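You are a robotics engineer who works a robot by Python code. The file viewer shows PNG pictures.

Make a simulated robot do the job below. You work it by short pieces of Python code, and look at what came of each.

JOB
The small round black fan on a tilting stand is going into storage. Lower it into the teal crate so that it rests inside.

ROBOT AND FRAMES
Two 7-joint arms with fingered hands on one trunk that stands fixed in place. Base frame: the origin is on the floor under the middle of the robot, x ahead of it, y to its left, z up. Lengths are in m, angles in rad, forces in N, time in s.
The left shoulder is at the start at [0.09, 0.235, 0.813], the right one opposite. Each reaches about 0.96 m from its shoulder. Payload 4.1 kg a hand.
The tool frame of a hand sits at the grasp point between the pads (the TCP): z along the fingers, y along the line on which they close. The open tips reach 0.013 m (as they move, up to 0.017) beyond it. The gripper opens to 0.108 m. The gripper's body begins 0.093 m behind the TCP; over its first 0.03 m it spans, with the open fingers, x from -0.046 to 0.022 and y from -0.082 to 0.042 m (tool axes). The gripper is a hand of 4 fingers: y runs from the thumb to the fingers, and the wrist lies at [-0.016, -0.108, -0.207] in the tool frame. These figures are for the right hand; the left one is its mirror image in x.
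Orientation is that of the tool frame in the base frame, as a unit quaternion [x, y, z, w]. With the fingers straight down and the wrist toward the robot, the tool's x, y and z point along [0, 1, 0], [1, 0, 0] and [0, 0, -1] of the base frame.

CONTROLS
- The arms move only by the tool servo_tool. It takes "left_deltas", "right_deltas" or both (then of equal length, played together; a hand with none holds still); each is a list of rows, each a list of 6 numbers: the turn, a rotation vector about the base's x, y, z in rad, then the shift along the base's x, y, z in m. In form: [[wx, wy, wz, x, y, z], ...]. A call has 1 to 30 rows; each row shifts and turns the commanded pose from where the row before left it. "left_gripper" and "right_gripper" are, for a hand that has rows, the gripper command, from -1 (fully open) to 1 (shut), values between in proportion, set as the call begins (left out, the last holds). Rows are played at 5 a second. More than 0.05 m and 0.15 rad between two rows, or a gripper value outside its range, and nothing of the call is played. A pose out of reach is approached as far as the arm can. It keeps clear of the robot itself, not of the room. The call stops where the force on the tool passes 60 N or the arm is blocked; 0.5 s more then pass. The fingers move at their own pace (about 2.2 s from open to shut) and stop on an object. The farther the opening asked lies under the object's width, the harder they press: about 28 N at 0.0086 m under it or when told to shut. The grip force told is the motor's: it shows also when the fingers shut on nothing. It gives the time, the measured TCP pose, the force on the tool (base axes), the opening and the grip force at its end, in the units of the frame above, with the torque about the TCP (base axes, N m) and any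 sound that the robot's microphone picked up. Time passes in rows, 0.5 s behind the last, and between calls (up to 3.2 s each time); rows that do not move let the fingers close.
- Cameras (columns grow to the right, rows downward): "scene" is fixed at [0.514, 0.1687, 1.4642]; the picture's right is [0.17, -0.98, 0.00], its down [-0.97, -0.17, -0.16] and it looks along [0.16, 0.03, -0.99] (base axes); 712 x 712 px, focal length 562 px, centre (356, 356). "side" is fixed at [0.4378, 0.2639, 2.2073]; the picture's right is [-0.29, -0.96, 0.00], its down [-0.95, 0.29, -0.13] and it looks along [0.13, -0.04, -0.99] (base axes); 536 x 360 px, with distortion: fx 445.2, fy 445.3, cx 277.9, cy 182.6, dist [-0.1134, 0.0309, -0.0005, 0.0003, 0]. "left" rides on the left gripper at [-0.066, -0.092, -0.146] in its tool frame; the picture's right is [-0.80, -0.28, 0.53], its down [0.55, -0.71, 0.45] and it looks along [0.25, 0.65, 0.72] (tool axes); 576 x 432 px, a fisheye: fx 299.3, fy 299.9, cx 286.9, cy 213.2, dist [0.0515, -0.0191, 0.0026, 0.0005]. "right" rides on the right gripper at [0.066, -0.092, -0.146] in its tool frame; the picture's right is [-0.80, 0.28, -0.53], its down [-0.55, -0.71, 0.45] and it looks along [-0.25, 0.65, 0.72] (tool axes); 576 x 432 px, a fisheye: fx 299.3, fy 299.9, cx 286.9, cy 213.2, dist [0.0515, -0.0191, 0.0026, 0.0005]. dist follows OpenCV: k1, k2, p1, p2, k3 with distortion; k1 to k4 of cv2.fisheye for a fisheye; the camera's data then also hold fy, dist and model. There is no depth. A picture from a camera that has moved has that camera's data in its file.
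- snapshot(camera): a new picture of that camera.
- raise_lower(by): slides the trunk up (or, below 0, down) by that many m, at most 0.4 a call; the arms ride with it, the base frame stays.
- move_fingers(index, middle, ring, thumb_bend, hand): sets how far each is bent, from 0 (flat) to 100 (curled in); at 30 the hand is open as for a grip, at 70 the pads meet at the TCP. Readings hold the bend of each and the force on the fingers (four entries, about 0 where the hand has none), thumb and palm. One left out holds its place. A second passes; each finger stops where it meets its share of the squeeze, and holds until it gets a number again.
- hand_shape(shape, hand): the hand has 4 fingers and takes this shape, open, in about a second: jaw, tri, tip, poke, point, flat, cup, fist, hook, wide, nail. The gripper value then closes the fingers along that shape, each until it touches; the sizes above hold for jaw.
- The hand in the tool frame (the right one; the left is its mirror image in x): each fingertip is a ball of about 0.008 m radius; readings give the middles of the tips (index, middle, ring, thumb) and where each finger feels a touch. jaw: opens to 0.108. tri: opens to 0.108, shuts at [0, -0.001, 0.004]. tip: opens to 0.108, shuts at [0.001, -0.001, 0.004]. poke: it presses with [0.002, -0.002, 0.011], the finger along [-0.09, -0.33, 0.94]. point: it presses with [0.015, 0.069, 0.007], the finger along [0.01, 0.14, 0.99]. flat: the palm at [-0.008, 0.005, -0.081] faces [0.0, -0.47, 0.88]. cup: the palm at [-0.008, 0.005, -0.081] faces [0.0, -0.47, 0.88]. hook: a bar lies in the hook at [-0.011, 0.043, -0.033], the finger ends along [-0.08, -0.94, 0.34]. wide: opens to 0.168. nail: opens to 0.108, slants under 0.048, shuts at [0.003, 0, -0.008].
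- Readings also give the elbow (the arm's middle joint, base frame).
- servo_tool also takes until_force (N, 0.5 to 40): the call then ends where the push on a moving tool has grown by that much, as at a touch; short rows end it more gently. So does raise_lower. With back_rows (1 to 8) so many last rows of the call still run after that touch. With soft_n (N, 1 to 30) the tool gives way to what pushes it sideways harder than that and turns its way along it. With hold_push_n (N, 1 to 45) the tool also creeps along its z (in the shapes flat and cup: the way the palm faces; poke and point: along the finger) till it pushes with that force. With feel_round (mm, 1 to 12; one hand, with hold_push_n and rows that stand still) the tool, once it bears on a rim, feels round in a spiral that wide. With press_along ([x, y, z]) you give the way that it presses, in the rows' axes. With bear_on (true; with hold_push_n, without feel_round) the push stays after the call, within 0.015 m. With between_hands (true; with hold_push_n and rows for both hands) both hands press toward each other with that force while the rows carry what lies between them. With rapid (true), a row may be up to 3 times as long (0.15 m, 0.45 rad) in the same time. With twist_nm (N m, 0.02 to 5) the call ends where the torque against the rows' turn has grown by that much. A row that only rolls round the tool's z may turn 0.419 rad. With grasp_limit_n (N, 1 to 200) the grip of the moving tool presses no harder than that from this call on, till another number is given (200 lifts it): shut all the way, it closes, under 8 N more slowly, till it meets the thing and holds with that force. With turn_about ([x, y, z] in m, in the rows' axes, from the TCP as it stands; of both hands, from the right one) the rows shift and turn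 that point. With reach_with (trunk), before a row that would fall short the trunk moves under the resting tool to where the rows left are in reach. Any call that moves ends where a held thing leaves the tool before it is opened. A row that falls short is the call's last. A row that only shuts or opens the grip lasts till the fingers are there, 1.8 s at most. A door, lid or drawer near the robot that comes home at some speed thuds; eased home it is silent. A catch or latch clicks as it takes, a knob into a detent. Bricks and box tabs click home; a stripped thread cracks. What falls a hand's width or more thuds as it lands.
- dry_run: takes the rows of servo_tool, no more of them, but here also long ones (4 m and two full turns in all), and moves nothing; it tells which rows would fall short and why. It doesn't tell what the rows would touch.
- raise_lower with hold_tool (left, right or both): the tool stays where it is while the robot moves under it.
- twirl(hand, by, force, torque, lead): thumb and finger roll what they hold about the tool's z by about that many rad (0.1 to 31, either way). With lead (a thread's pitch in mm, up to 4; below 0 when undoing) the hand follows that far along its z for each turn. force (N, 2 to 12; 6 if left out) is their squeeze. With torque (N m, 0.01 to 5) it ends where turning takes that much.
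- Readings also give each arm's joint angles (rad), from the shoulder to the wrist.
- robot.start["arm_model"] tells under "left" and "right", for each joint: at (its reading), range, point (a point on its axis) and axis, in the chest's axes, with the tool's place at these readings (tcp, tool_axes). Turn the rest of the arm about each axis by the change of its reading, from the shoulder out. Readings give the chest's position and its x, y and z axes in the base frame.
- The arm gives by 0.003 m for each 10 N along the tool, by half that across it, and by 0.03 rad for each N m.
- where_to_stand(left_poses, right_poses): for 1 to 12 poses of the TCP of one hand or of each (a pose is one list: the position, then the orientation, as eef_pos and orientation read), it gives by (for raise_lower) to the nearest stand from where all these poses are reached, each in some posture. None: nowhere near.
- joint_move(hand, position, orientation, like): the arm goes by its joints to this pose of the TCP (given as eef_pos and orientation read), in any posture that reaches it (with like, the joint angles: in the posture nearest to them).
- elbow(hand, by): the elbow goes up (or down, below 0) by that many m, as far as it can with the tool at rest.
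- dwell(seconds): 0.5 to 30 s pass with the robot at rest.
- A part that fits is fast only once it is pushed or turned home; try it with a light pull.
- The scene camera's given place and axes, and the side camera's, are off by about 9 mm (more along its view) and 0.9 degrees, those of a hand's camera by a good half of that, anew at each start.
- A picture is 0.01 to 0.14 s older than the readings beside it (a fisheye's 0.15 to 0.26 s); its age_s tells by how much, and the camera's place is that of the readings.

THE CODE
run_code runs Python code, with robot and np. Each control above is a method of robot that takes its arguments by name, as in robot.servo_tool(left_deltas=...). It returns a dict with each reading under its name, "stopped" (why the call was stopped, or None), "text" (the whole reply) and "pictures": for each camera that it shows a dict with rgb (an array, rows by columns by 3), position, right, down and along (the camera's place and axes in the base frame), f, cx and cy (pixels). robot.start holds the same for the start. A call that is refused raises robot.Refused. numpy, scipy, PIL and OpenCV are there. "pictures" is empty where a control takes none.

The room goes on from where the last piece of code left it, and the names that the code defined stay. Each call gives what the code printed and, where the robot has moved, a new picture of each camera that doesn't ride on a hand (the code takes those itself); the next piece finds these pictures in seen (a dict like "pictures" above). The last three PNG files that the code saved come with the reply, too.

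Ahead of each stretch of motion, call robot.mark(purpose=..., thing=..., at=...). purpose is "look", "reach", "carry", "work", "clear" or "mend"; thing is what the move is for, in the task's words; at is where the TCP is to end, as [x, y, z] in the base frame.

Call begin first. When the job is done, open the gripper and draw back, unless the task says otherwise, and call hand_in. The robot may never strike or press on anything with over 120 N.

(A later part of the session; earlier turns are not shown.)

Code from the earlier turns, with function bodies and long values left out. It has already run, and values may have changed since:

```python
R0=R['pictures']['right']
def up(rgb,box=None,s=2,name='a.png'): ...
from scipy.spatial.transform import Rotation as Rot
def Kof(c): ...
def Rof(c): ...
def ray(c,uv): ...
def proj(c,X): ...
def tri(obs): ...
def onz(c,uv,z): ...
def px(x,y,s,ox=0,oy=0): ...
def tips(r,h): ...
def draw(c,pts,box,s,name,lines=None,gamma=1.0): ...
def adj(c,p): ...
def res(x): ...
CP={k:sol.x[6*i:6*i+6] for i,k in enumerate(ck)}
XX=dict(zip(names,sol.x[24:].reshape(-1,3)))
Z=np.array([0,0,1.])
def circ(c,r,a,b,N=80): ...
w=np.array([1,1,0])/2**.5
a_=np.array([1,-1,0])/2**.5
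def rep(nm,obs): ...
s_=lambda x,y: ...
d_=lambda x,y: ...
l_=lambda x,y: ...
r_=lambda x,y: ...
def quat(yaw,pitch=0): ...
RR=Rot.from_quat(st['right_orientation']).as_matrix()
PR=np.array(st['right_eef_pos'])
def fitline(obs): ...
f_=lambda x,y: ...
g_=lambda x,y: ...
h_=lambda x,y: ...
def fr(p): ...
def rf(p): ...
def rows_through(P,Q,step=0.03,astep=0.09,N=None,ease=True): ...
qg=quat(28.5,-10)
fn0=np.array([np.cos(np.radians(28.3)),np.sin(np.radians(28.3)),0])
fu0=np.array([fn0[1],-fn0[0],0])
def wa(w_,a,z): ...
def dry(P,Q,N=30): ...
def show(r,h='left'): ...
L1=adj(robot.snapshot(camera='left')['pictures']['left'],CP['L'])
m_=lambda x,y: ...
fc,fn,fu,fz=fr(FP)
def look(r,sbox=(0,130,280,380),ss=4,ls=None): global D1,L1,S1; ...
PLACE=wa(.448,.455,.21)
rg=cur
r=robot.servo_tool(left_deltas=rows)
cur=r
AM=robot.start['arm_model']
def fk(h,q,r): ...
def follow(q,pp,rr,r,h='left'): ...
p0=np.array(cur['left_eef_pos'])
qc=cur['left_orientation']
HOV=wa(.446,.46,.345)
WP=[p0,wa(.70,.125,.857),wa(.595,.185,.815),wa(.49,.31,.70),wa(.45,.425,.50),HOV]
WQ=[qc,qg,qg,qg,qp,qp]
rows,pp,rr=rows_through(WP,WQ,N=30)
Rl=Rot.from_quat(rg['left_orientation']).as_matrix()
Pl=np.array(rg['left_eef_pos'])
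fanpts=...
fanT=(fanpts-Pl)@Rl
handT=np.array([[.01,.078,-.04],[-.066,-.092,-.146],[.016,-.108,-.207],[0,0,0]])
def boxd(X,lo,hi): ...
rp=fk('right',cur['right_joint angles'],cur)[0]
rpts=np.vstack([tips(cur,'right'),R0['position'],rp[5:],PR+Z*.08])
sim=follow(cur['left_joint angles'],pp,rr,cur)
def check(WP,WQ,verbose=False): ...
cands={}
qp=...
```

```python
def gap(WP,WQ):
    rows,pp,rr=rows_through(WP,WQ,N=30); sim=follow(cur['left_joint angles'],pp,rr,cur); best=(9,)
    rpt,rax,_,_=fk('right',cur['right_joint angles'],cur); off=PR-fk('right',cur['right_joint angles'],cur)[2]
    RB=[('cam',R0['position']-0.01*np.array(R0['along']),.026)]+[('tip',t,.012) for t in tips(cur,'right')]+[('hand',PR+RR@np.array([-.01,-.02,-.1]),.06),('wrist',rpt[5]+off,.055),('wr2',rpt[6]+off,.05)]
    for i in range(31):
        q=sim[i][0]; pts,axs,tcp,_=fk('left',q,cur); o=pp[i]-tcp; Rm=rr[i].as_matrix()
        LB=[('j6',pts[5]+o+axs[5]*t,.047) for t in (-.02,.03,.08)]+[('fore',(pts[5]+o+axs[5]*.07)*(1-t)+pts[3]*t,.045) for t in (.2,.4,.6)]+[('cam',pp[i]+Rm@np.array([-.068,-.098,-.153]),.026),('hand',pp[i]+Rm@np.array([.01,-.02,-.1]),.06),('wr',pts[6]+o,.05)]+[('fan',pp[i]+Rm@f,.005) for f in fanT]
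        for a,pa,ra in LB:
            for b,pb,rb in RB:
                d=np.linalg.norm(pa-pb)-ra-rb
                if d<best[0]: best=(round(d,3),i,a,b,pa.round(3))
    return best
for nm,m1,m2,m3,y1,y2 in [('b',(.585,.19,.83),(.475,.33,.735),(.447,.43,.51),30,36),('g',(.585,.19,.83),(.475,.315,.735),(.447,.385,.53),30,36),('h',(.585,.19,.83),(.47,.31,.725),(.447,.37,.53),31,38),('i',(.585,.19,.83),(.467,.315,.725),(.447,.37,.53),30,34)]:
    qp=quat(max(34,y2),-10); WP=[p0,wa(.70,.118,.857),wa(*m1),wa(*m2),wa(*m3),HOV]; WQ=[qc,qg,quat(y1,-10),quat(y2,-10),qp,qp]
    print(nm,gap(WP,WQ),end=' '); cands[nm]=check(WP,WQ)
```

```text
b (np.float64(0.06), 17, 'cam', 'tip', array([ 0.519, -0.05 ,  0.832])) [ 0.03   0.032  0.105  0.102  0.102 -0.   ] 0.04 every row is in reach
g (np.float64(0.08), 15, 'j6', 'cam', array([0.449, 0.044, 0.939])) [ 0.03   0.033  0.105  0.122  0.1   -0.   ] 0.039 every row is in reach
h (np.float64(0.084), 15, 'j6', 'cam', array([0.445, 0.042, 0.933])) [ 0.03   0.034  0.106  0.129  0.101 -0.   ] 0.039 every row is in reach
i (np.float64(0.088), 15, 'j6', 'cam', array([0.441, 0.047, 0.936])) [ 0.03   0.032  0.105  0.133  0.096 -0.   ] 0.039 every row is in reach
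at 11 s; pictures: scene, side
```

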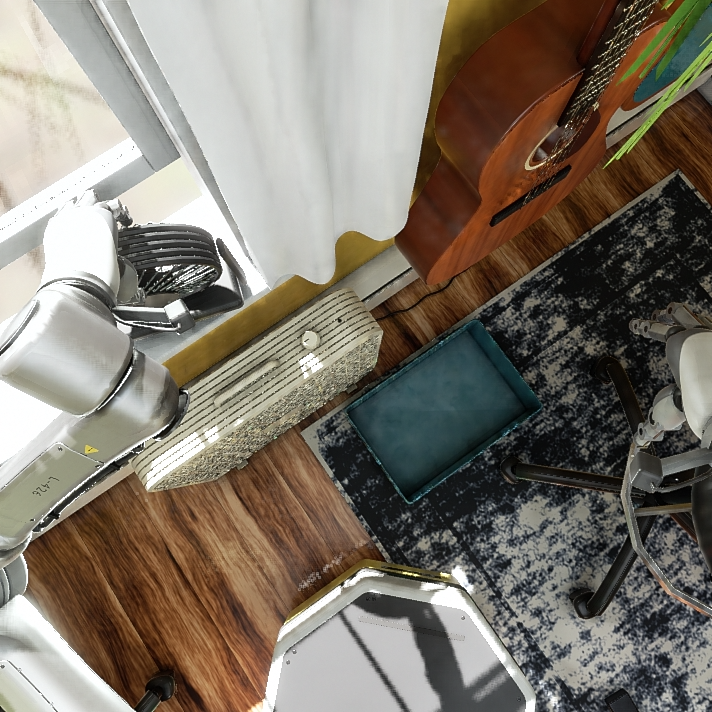

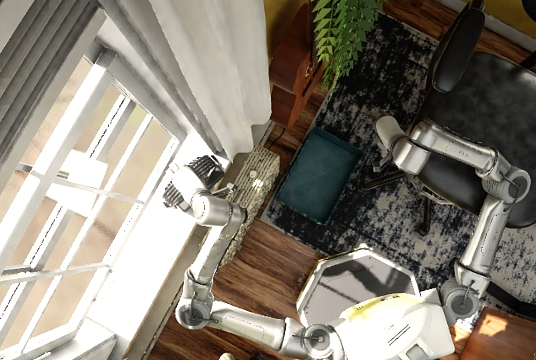

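```python
r=robot.servo_tool(left_deltas=cands['h']); show(r); cur=r; print(r.get('left_touch'))
crate=[np.array([XX[k] for k in 'ABCDA'])]
look(r,sbox=(280,260,600,580),ss=3.5,ls=crate)
R1=adj(robot.snapshot(camera='right')['pictures']['right'],CP['R']); draw(R1,None,(0,150,290,432),4,'c.png',crate,gamma=.6);
```

```text
stopped None t 18.4
  eef_pos [0.6397, -0.0114, 0.3444]
  orientation [0.438, 0.895, 0.079, 0.037]
  contact_force [0.3, 0.0, -7.3]
  moment [-0.13, 0.04, 0.0]
  opening 0.0664
  gripper_force 28.2
  bend [40.0, 41.0, 41.0, 52.0]
  finger forces [11.6, 8.6, 4.5, 0.0, 25.7, 0.0]
  fingertips [[-0.0086, 0.0468, 0.0062], [0.0099, 0.0464, 0.0047], [0.0278, 0.0473, 0.0003], [0.0041, -0.039, 0.0025]]
  joint angles [1.379, 0.187, -1.969, 1.463, 0.822, -1.531, 2.532]
  elbow [0.4574, 0.1878, 0.7122]
  chest [-0.004, 0.006, 0.7989] R elbow [0.3966, -0.4187, 0.9603] R force [0.4, 0.4, 0.5]
   ['t: 18.4', "left joints allow a turn about the tool's z of: [3.316, -1.396]"]
[[-0.0104, 0.0427, -0.0236], [0.0104, 0.041, 0.0035], [0.026, 0.0425, 0.0001], [0.0039, -0.0339, 0.0029]]
[[ 0.6822  0.0108  0.3464]
 [ 0.6704  0.025   0.3479]
 [ 0.6595  0.0392  0.3524]
 [ 0.6072 -0.0314  0.3352]] [0.49   0.4917 0.494  0.4071] [-0.2276 -0.2313 -0.2342 -0.3137]
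at 18 s; pictures: scene, side, a.png, b.png, c.png
```

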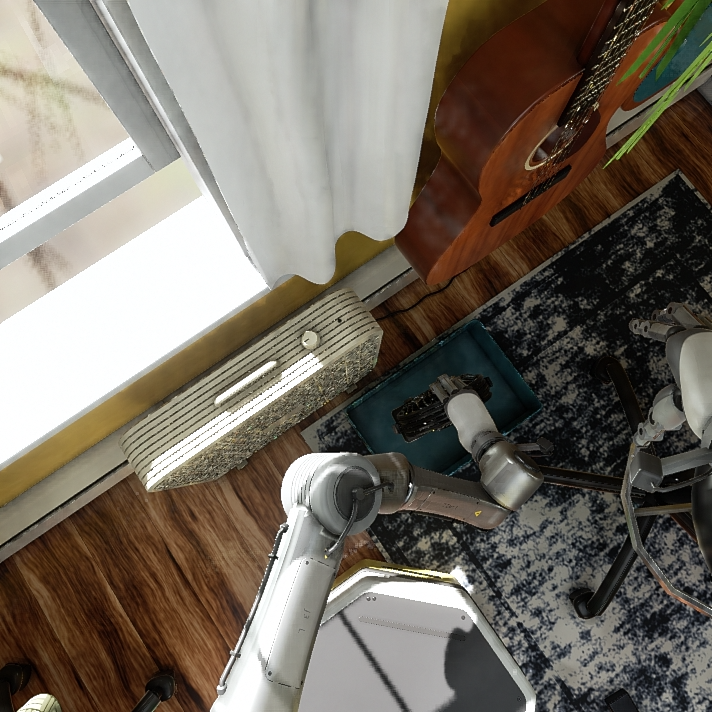

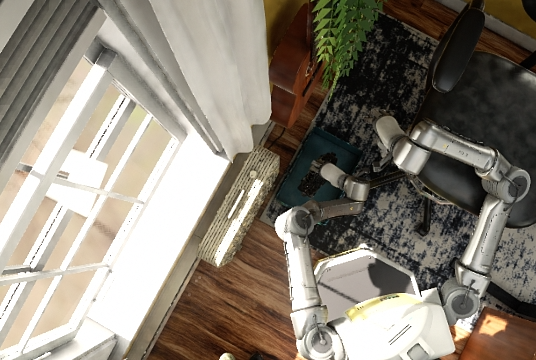

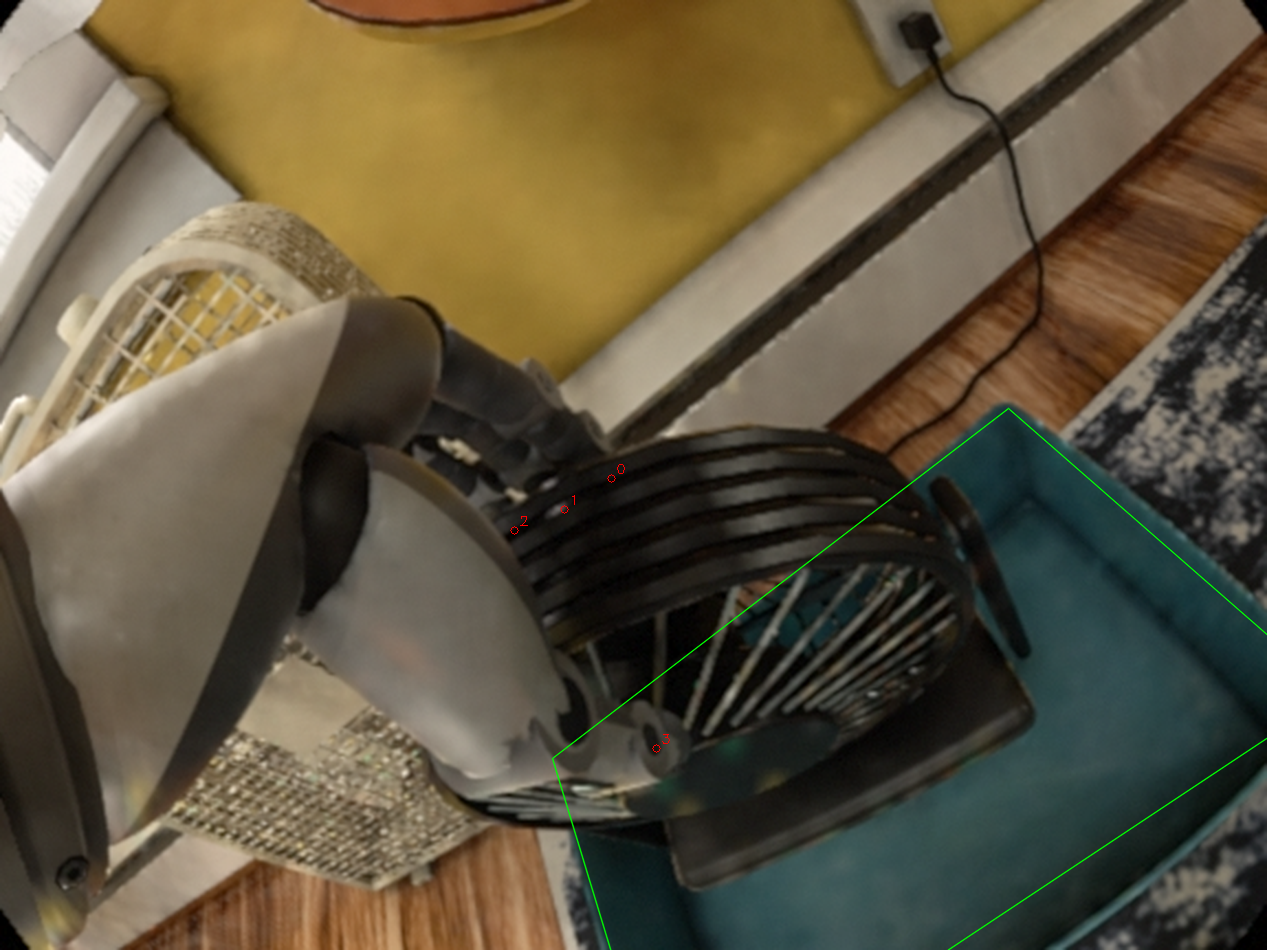

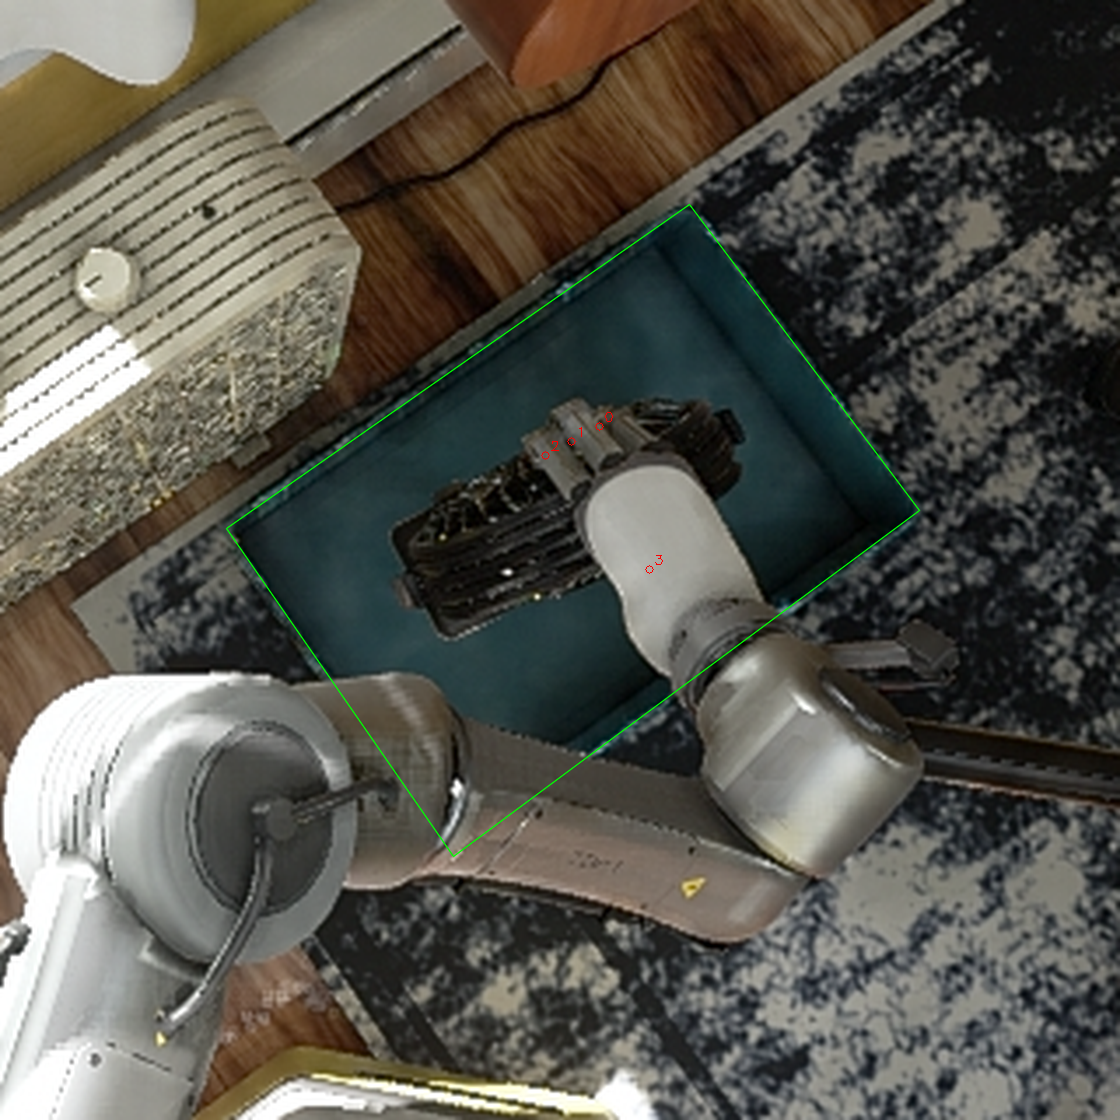

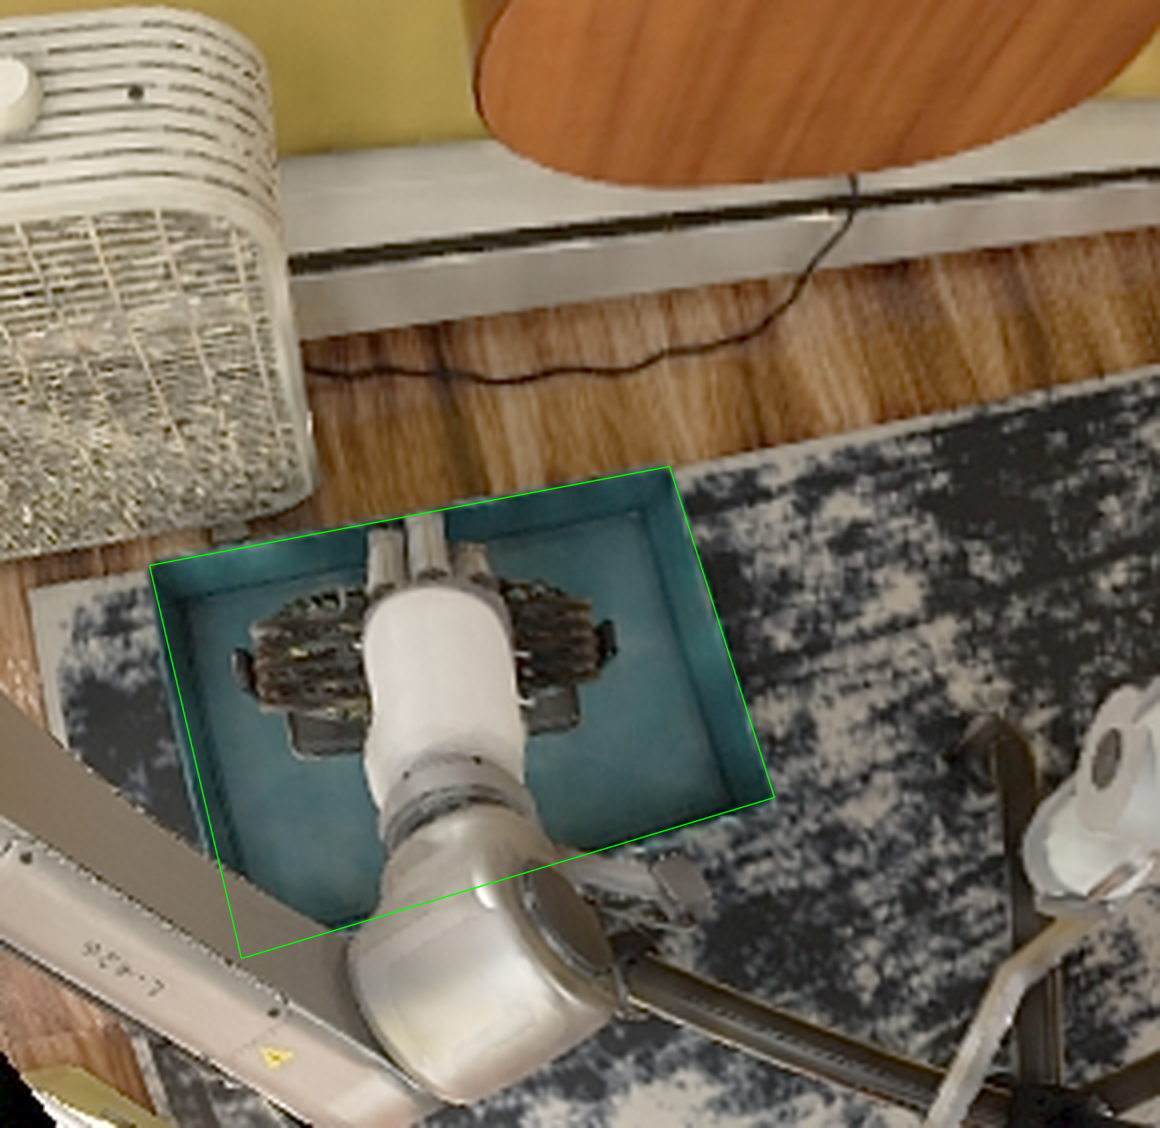

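```python
d=0.012*a_-0.107*Z
rows=[[0,0,0,*map(float,d*f)] for f in (.1,.2,.25,.22,.15,.08)]
slow=[[0,0,0,0,0,-0.003]]*3+[[0,0,0,0,0,-0.002]]*13
t=robot.dry_run(left_deltas=rows+slow)['text']; print(t)
if t.startswith('every'):
    r=robot.servo_tool(left_deltas=rows); print(r['stopped'],r['left_eef_pos'],r['left_contact_force'])
    if r['stopped'] is None and r['left_contact_force'][2]<-5:
        r=robot.servo_tool(left_deltas=slow,until_force=6)
    show(r); cur=r; print(r.get('left_touch'))
    look(r,sbox=(280,260,600,580),ss=3.5,ls=crate)
    R1=adj(robot.snapshot(camera='right')['pictures']['right'],CP['R']); draw(R1,None,(0,220,240,432),5,'c.png',crate,gamma=.6);
```

```text
every row is in reach
left fingertips at the last pose, as now bent (base frame): [[0.691, 0.003, 0.204], [0.679, 0.018, 0.206], [0.668, 0.031, 0.211], [0.615, -0.039, 0.192]]
None [0.6475, -0.02, 0.2383] [-0.2, 0.0, -8.1]
stopped stopped in row 11 (left hand): the force on the tool changed by as much as was asked; the commanded pose now lies on the row's line, as far along as the tool got t 22.8
  eef_pos [0.6473, -0.0188, 0.2203]
  orientation [0.438, 0.895, 0.081, 0.035]
  contact_force [0.7, -0.3, -4.9]
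  moment [0.06, 0.07, -0.06]
  opening 0.0652
  gripper_force 28.3
  bend [40.0, 41.0, 41.0, 53.0]
  finger forces [9.8, 9.4, 5.0, 0.0, 24.6, 0.0]
  fingertips [[-0.0093, 0.0469, 0.0049], [0.0099, 0.0464, 0.0047], [0.0272, 0.0475, 0.0003], [0.0041, -0.039, 0.0025]]
  joint angles [1.138, -0.033, -2.082, 0.949, 0.747, -1.316, 2.445]
  elbow [0.4041, 0.1392, 0.6106]
  chest [-0.0043, 0.0083, 0.8005] R elbow [0.3977, -0.4198, 0.9605] R force [0.2, -0.1, 0.3]
   ['t: 22.8', "left joints allow a turn about the tool's z of: [2.618, -0.349]", "stopped in row 11 (left hand): the force on the tool changed by as much as was asked; the commanded pose now lies on the row's line, as far along as the tool got"]
[[-0.0102, 0.0426, -0.0241], [0.0101, 0.0414, 0.0038], [0.0272, 0.0426, 0.0005], [0.0043, -0.0335, 0.0033]]
[[ 0.6901  0.0027  0.2236]
 [ 0.6779  0.0175  0.2239]
 [ 0.6676  0.0314  0.2286]
 [ 0.6148 -0.0388  0.211 ]] [0.4899 0.4918 0.4942 0.4073] [-0.2245 -0.2282 -0.2307 -0.3105]
at 23 s; pictures: scene, side, a.png, b.png, c.png
```

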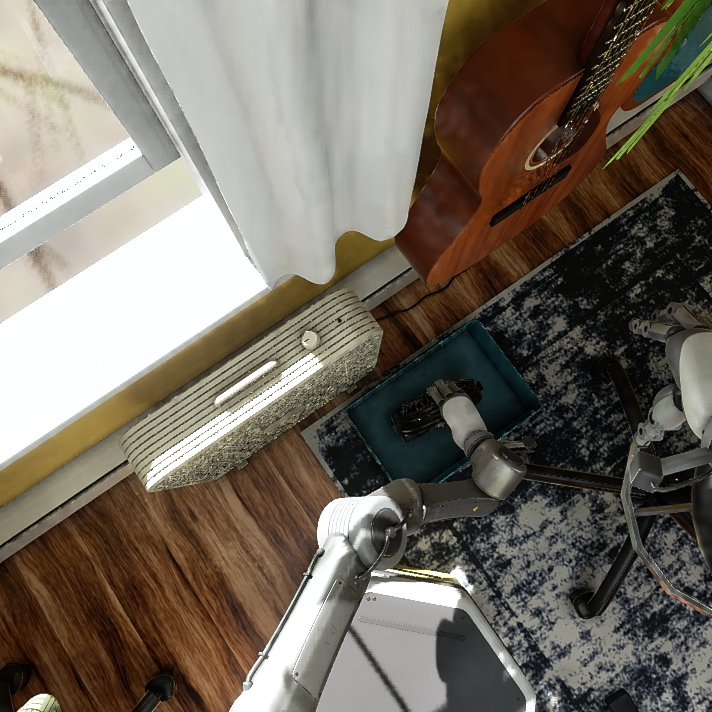

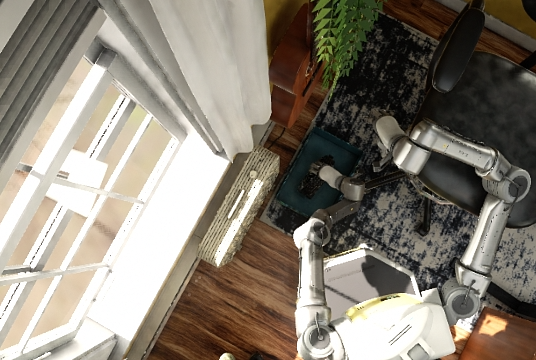

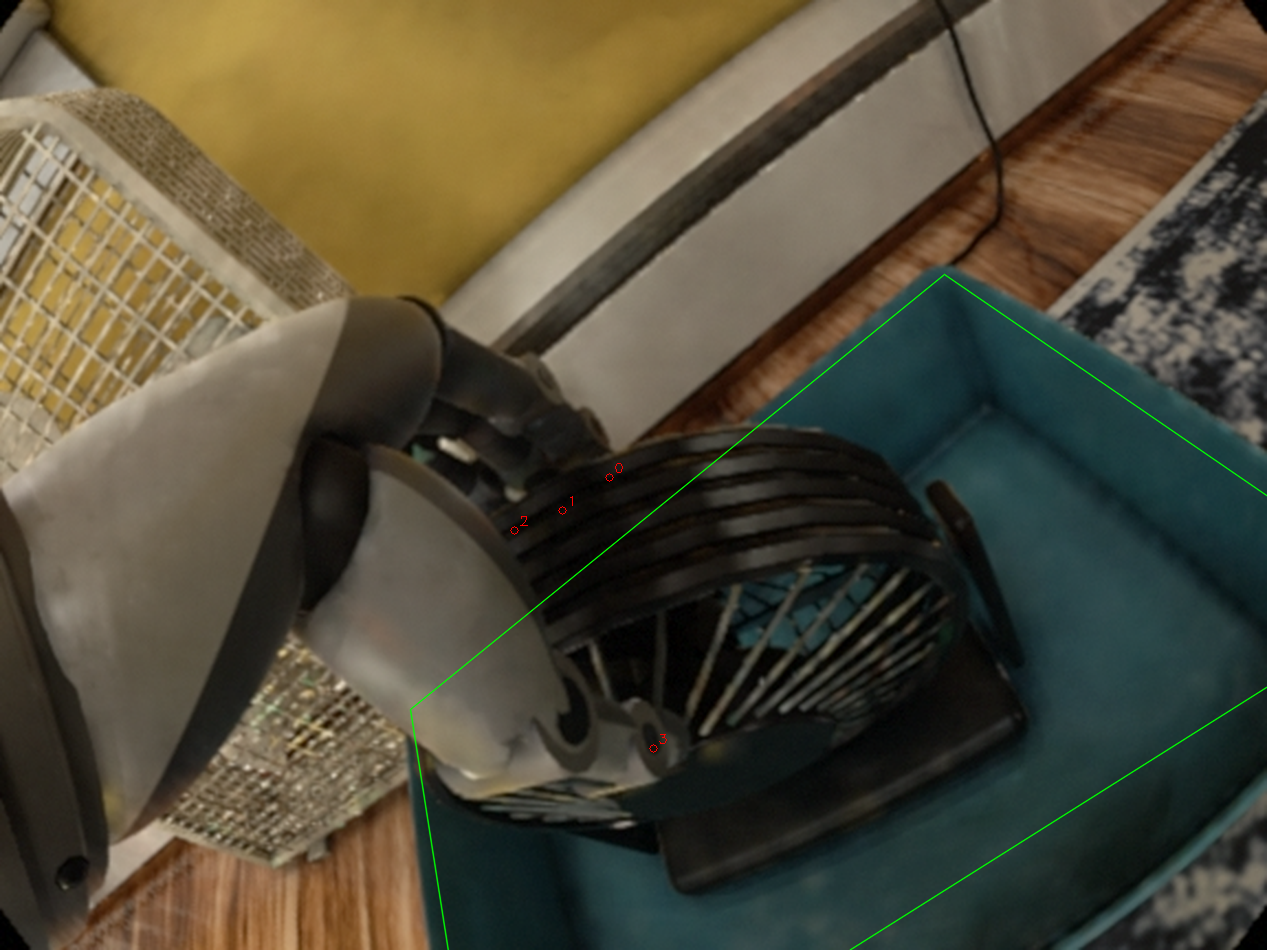

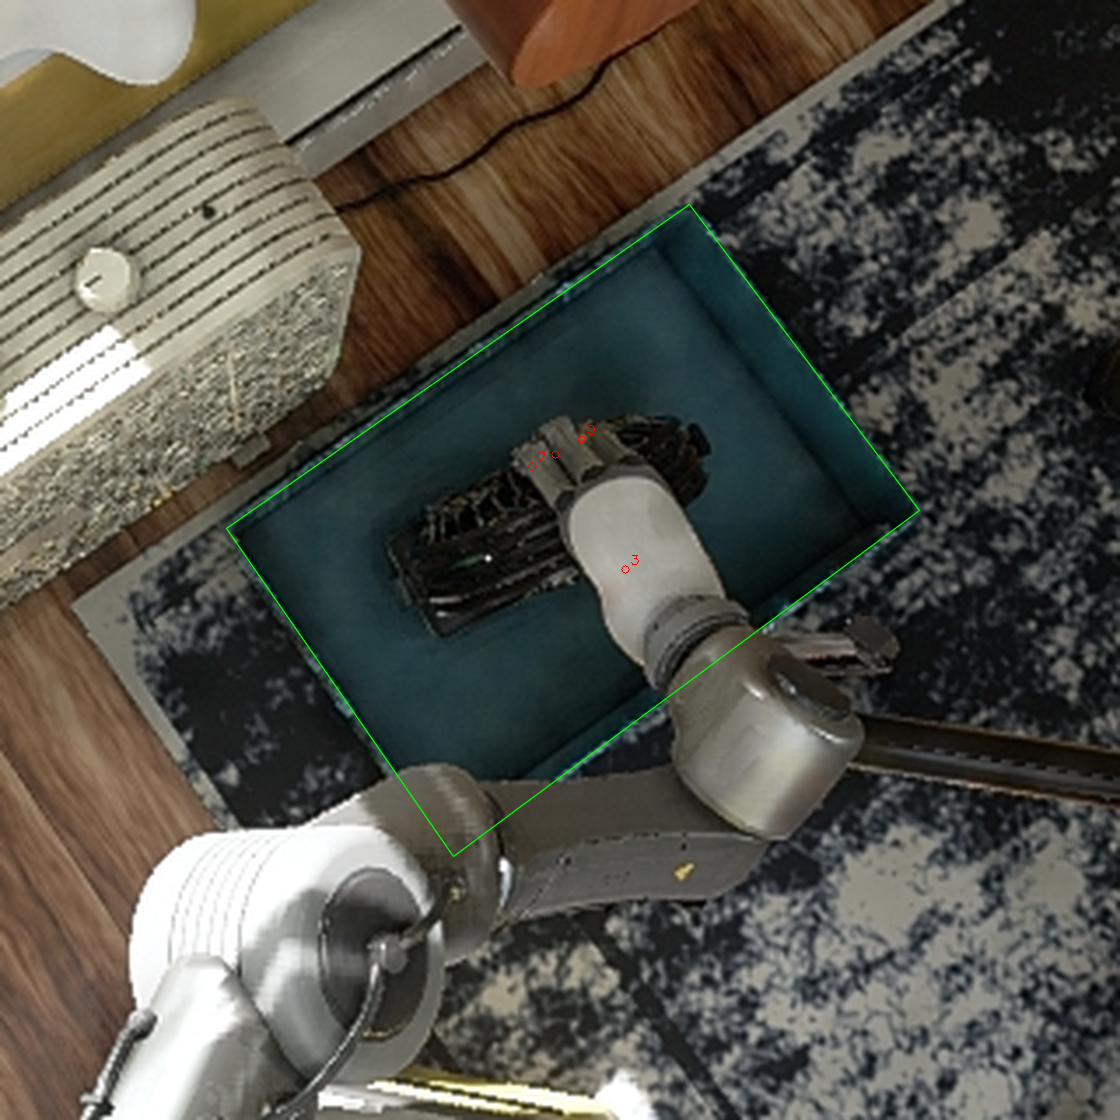

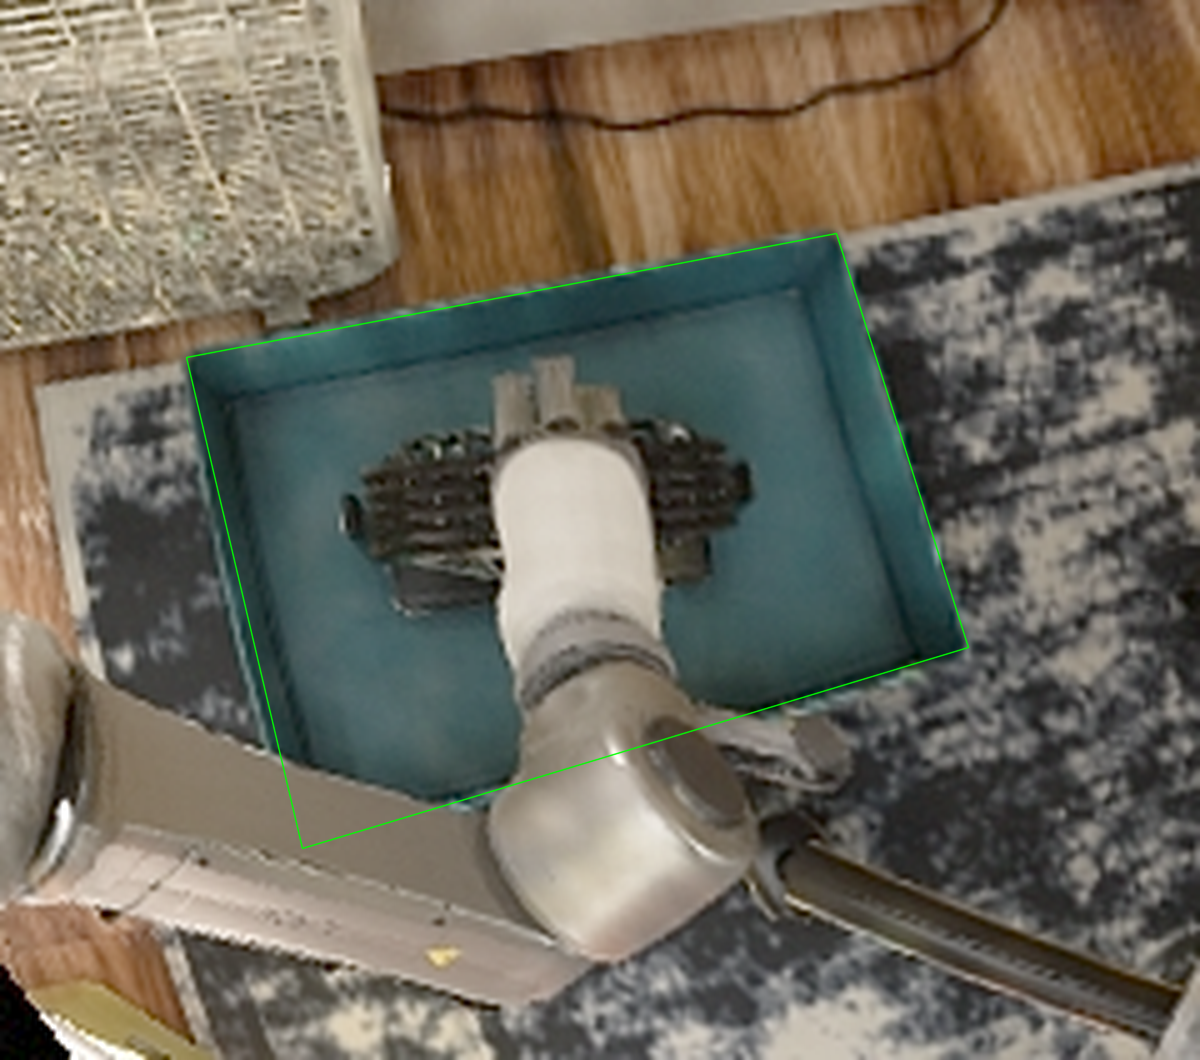

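```python
p=np.array(cur['left_eef_pos']); Rn=Rot.from_quat(cur['left_orientation']).as_matrix(); nh=Rn[:,1]*[1,1,0]; nh/=np.linalg.norm(nh)
END=p+0.21*Z+np.array([-0.05,0.04,0])
r=robot.servo_tool(left_deltas=[[0,0,0,0,0,-0.001]]); print(r['left_contact_force'],r['left_eef_pos'])
robot.mark(purpose='clear',thing='small round black fan',at=[float(v) for v in END])
r=robot.servo_tool(left_deltas=[[0,0,0,0,0,0]],left_gripper=-1); print(r['left_opening'],r['left_finger forces'],r['left_contact_force'],r['stopped'])
if r['left_opening']>0.1 and max(r['left_finger forces'])<0.5:
    q=r['left_orientation']
    rows,pp,rr=rows_through([p,p+0.06*Z+0.002*nh,END],[q,q,q],N=10)
    r=robot.servo_tool(left_deltas=rows)
show(r); cur=r
look(r,sbox=(280,260,600,580),ss=3.5,ls=crate)
R1=adj(robot.snapshot(camera='right')['pictures']['right'],CP['R']); draw(R1,None,(0,220,240,432),5,'c.png',crate,gamma=.6);
```

```text
[-0.4, -0.1, -4.0] [0.6474, -0.0188, 0.2198]
0.1029 [0.1, 0.0, 0.0, 0.1, 0.0, 0.1] [0.6, 0.1, 0.5] None
stopped None t 27.5
  eef_pos [0.5976, 0.0216, 0.4286]
  orientation [0.438, 0.894, 0.081, 0.038]
  contact_force [0.1, -0.3, -0.1]
  moment [0.0, 0.0, 0.0]
  opening 0.1032
  gripper_force 0.0
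  bend [31.0, 30.0, 30.0, 33.0]
  finger forces [0.0, 0.1, 0.0, 0.1, 0.1, 0.0]
  fingertips [[-0.0086, 0.0611, 0.0047], [0.0088, 0.0611, 0.0035], [0.0266, 0.0613, 0.0], [0.0065, -0.0619, 0.0026]]
  joint angles [1.452, 0.367, -1.868, 1.836, 0.838, -1.728, 2.595]
  elbow [0.4722, 0.245, 0.7655]
  chest [-0.0038, 0.0071, 0.8006] R elbow [0.3953, -0.4225, 0.962] R force [-0.6, 0.0, 0.1]
   ['t: 27.5', "left joints allow a turn about the tool's z of: [6.109, -0.524]"]
[[ 0.651   0.0522  0.4348]
 [ 0.6402  0.0658  0.4361]
 [ 0.629   0.0796  0.4396]
 [ 0.5458 -0.0103  0.415 ]] [0.4972 0.4992 0.501  0.3787] [-0.2354 -0.2385 -0.2419 -0.3577]
at 27 s; pictures: scene, side, a.png, b.png, c.png
```

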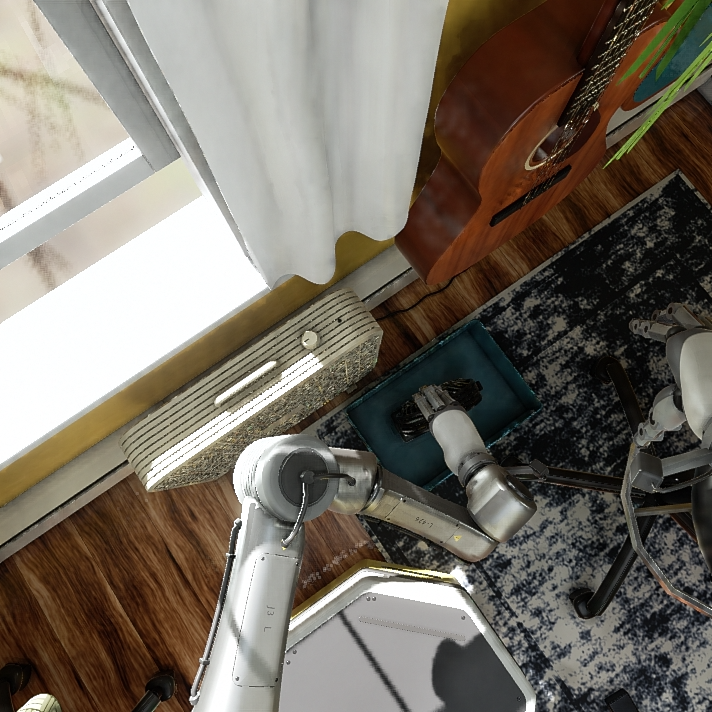

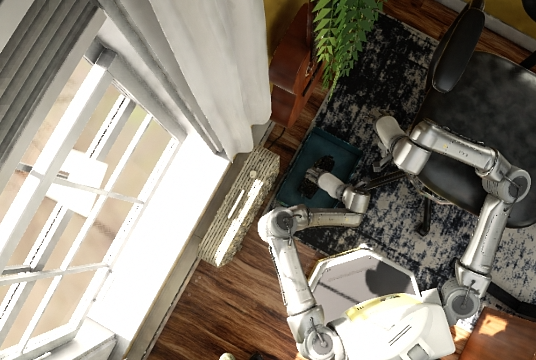

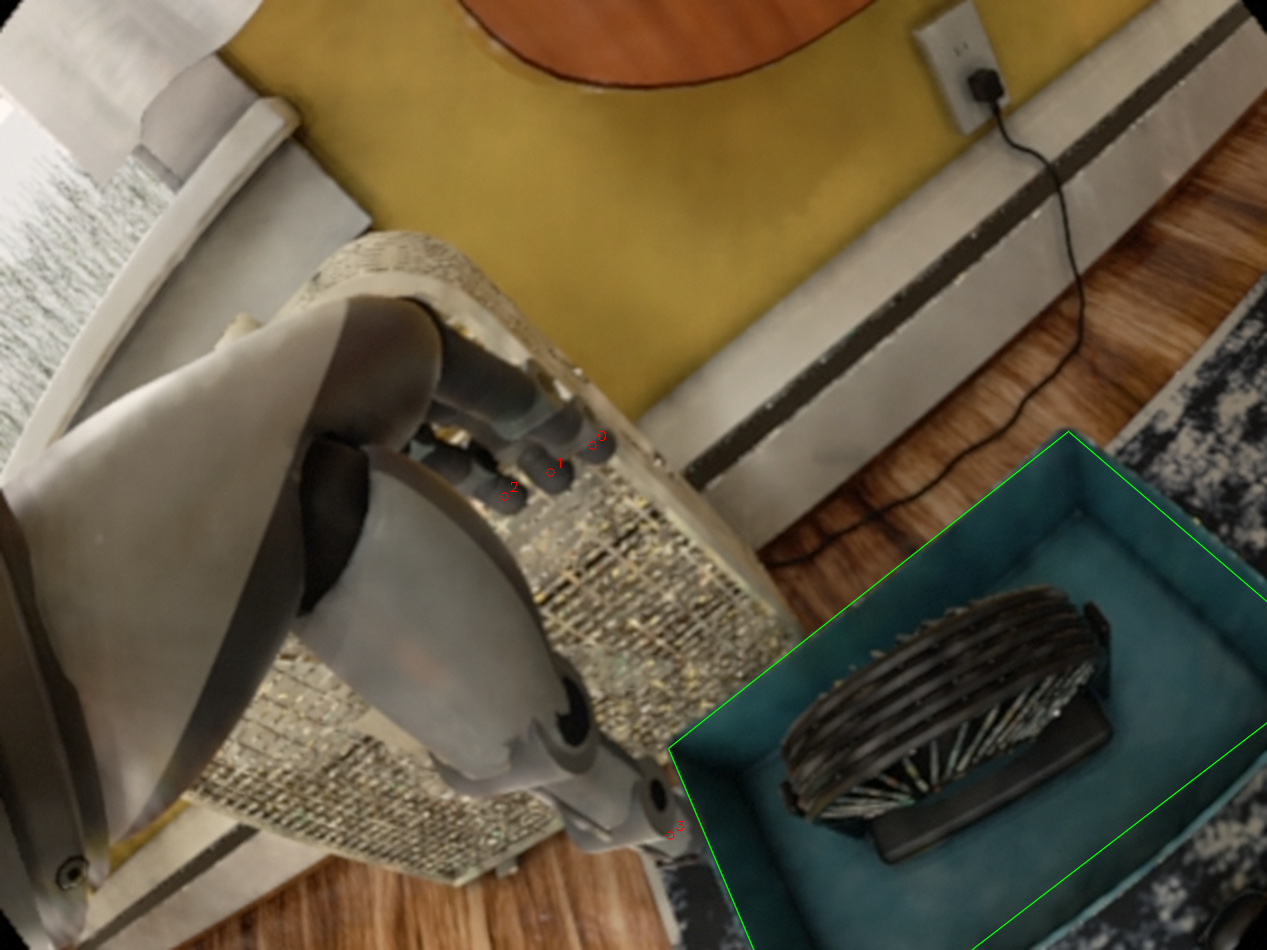

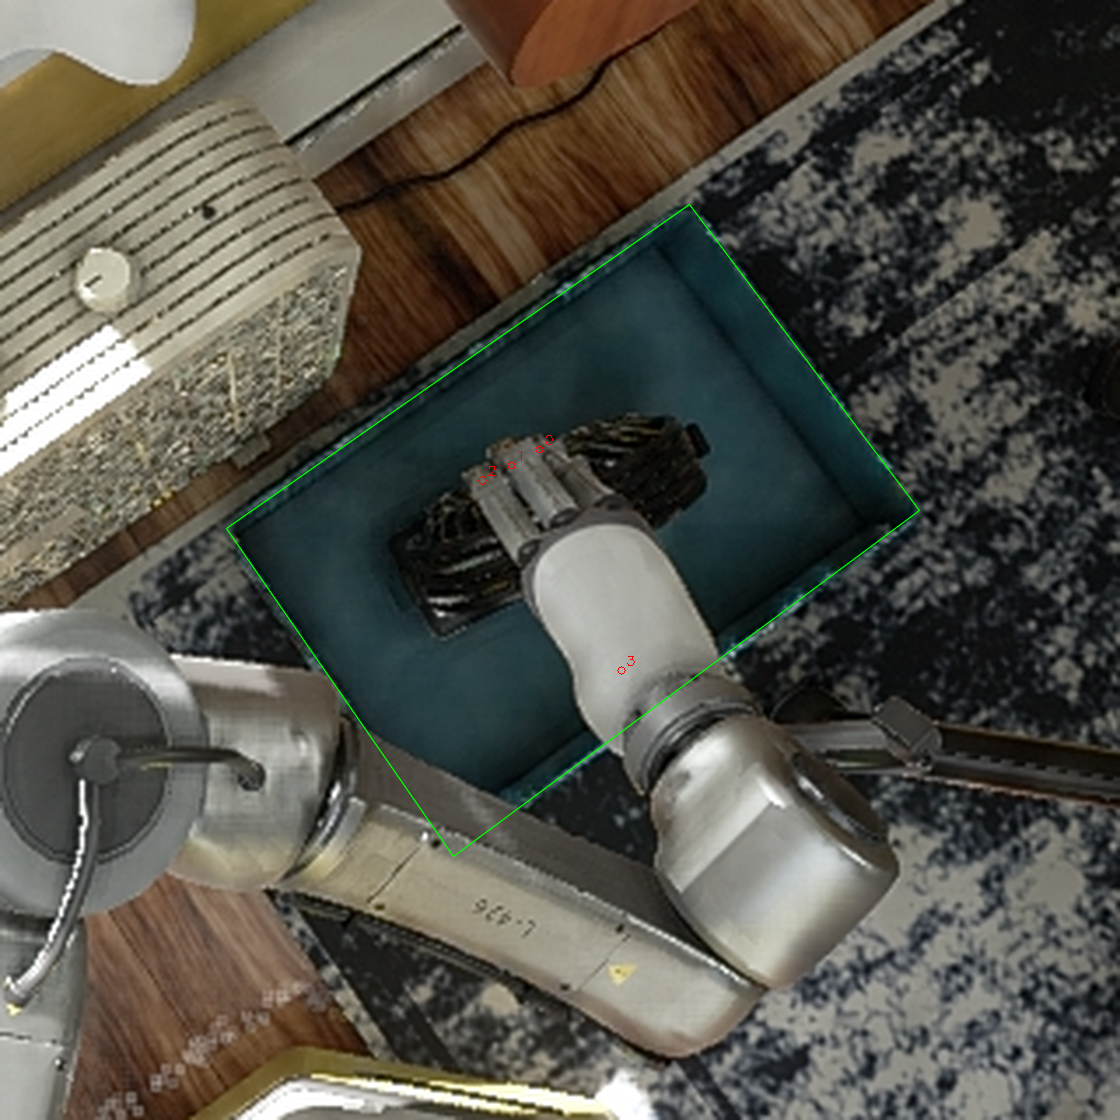

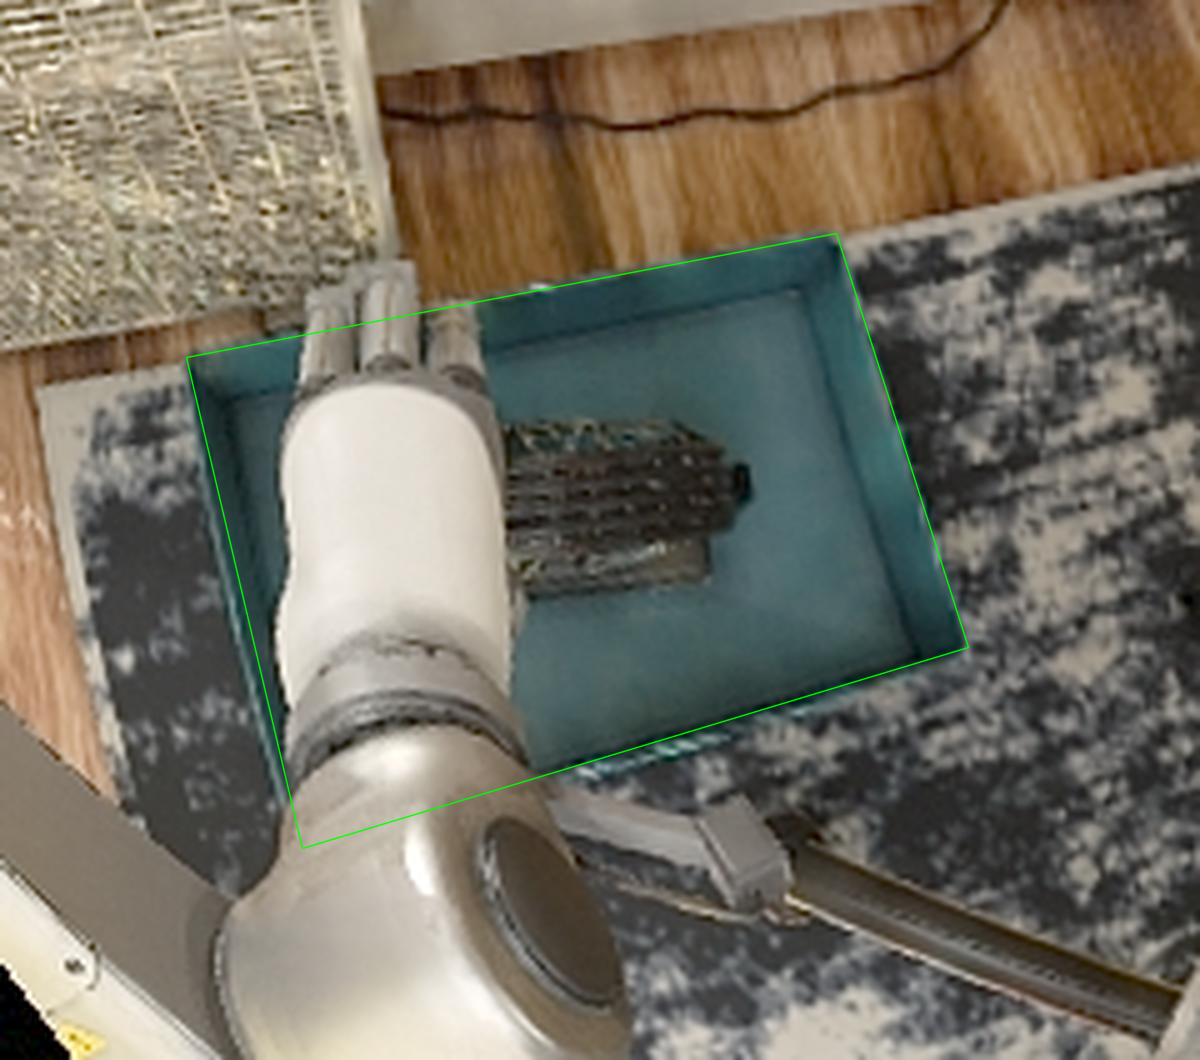

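Request:
hand_in()

```text
Handed in.
```

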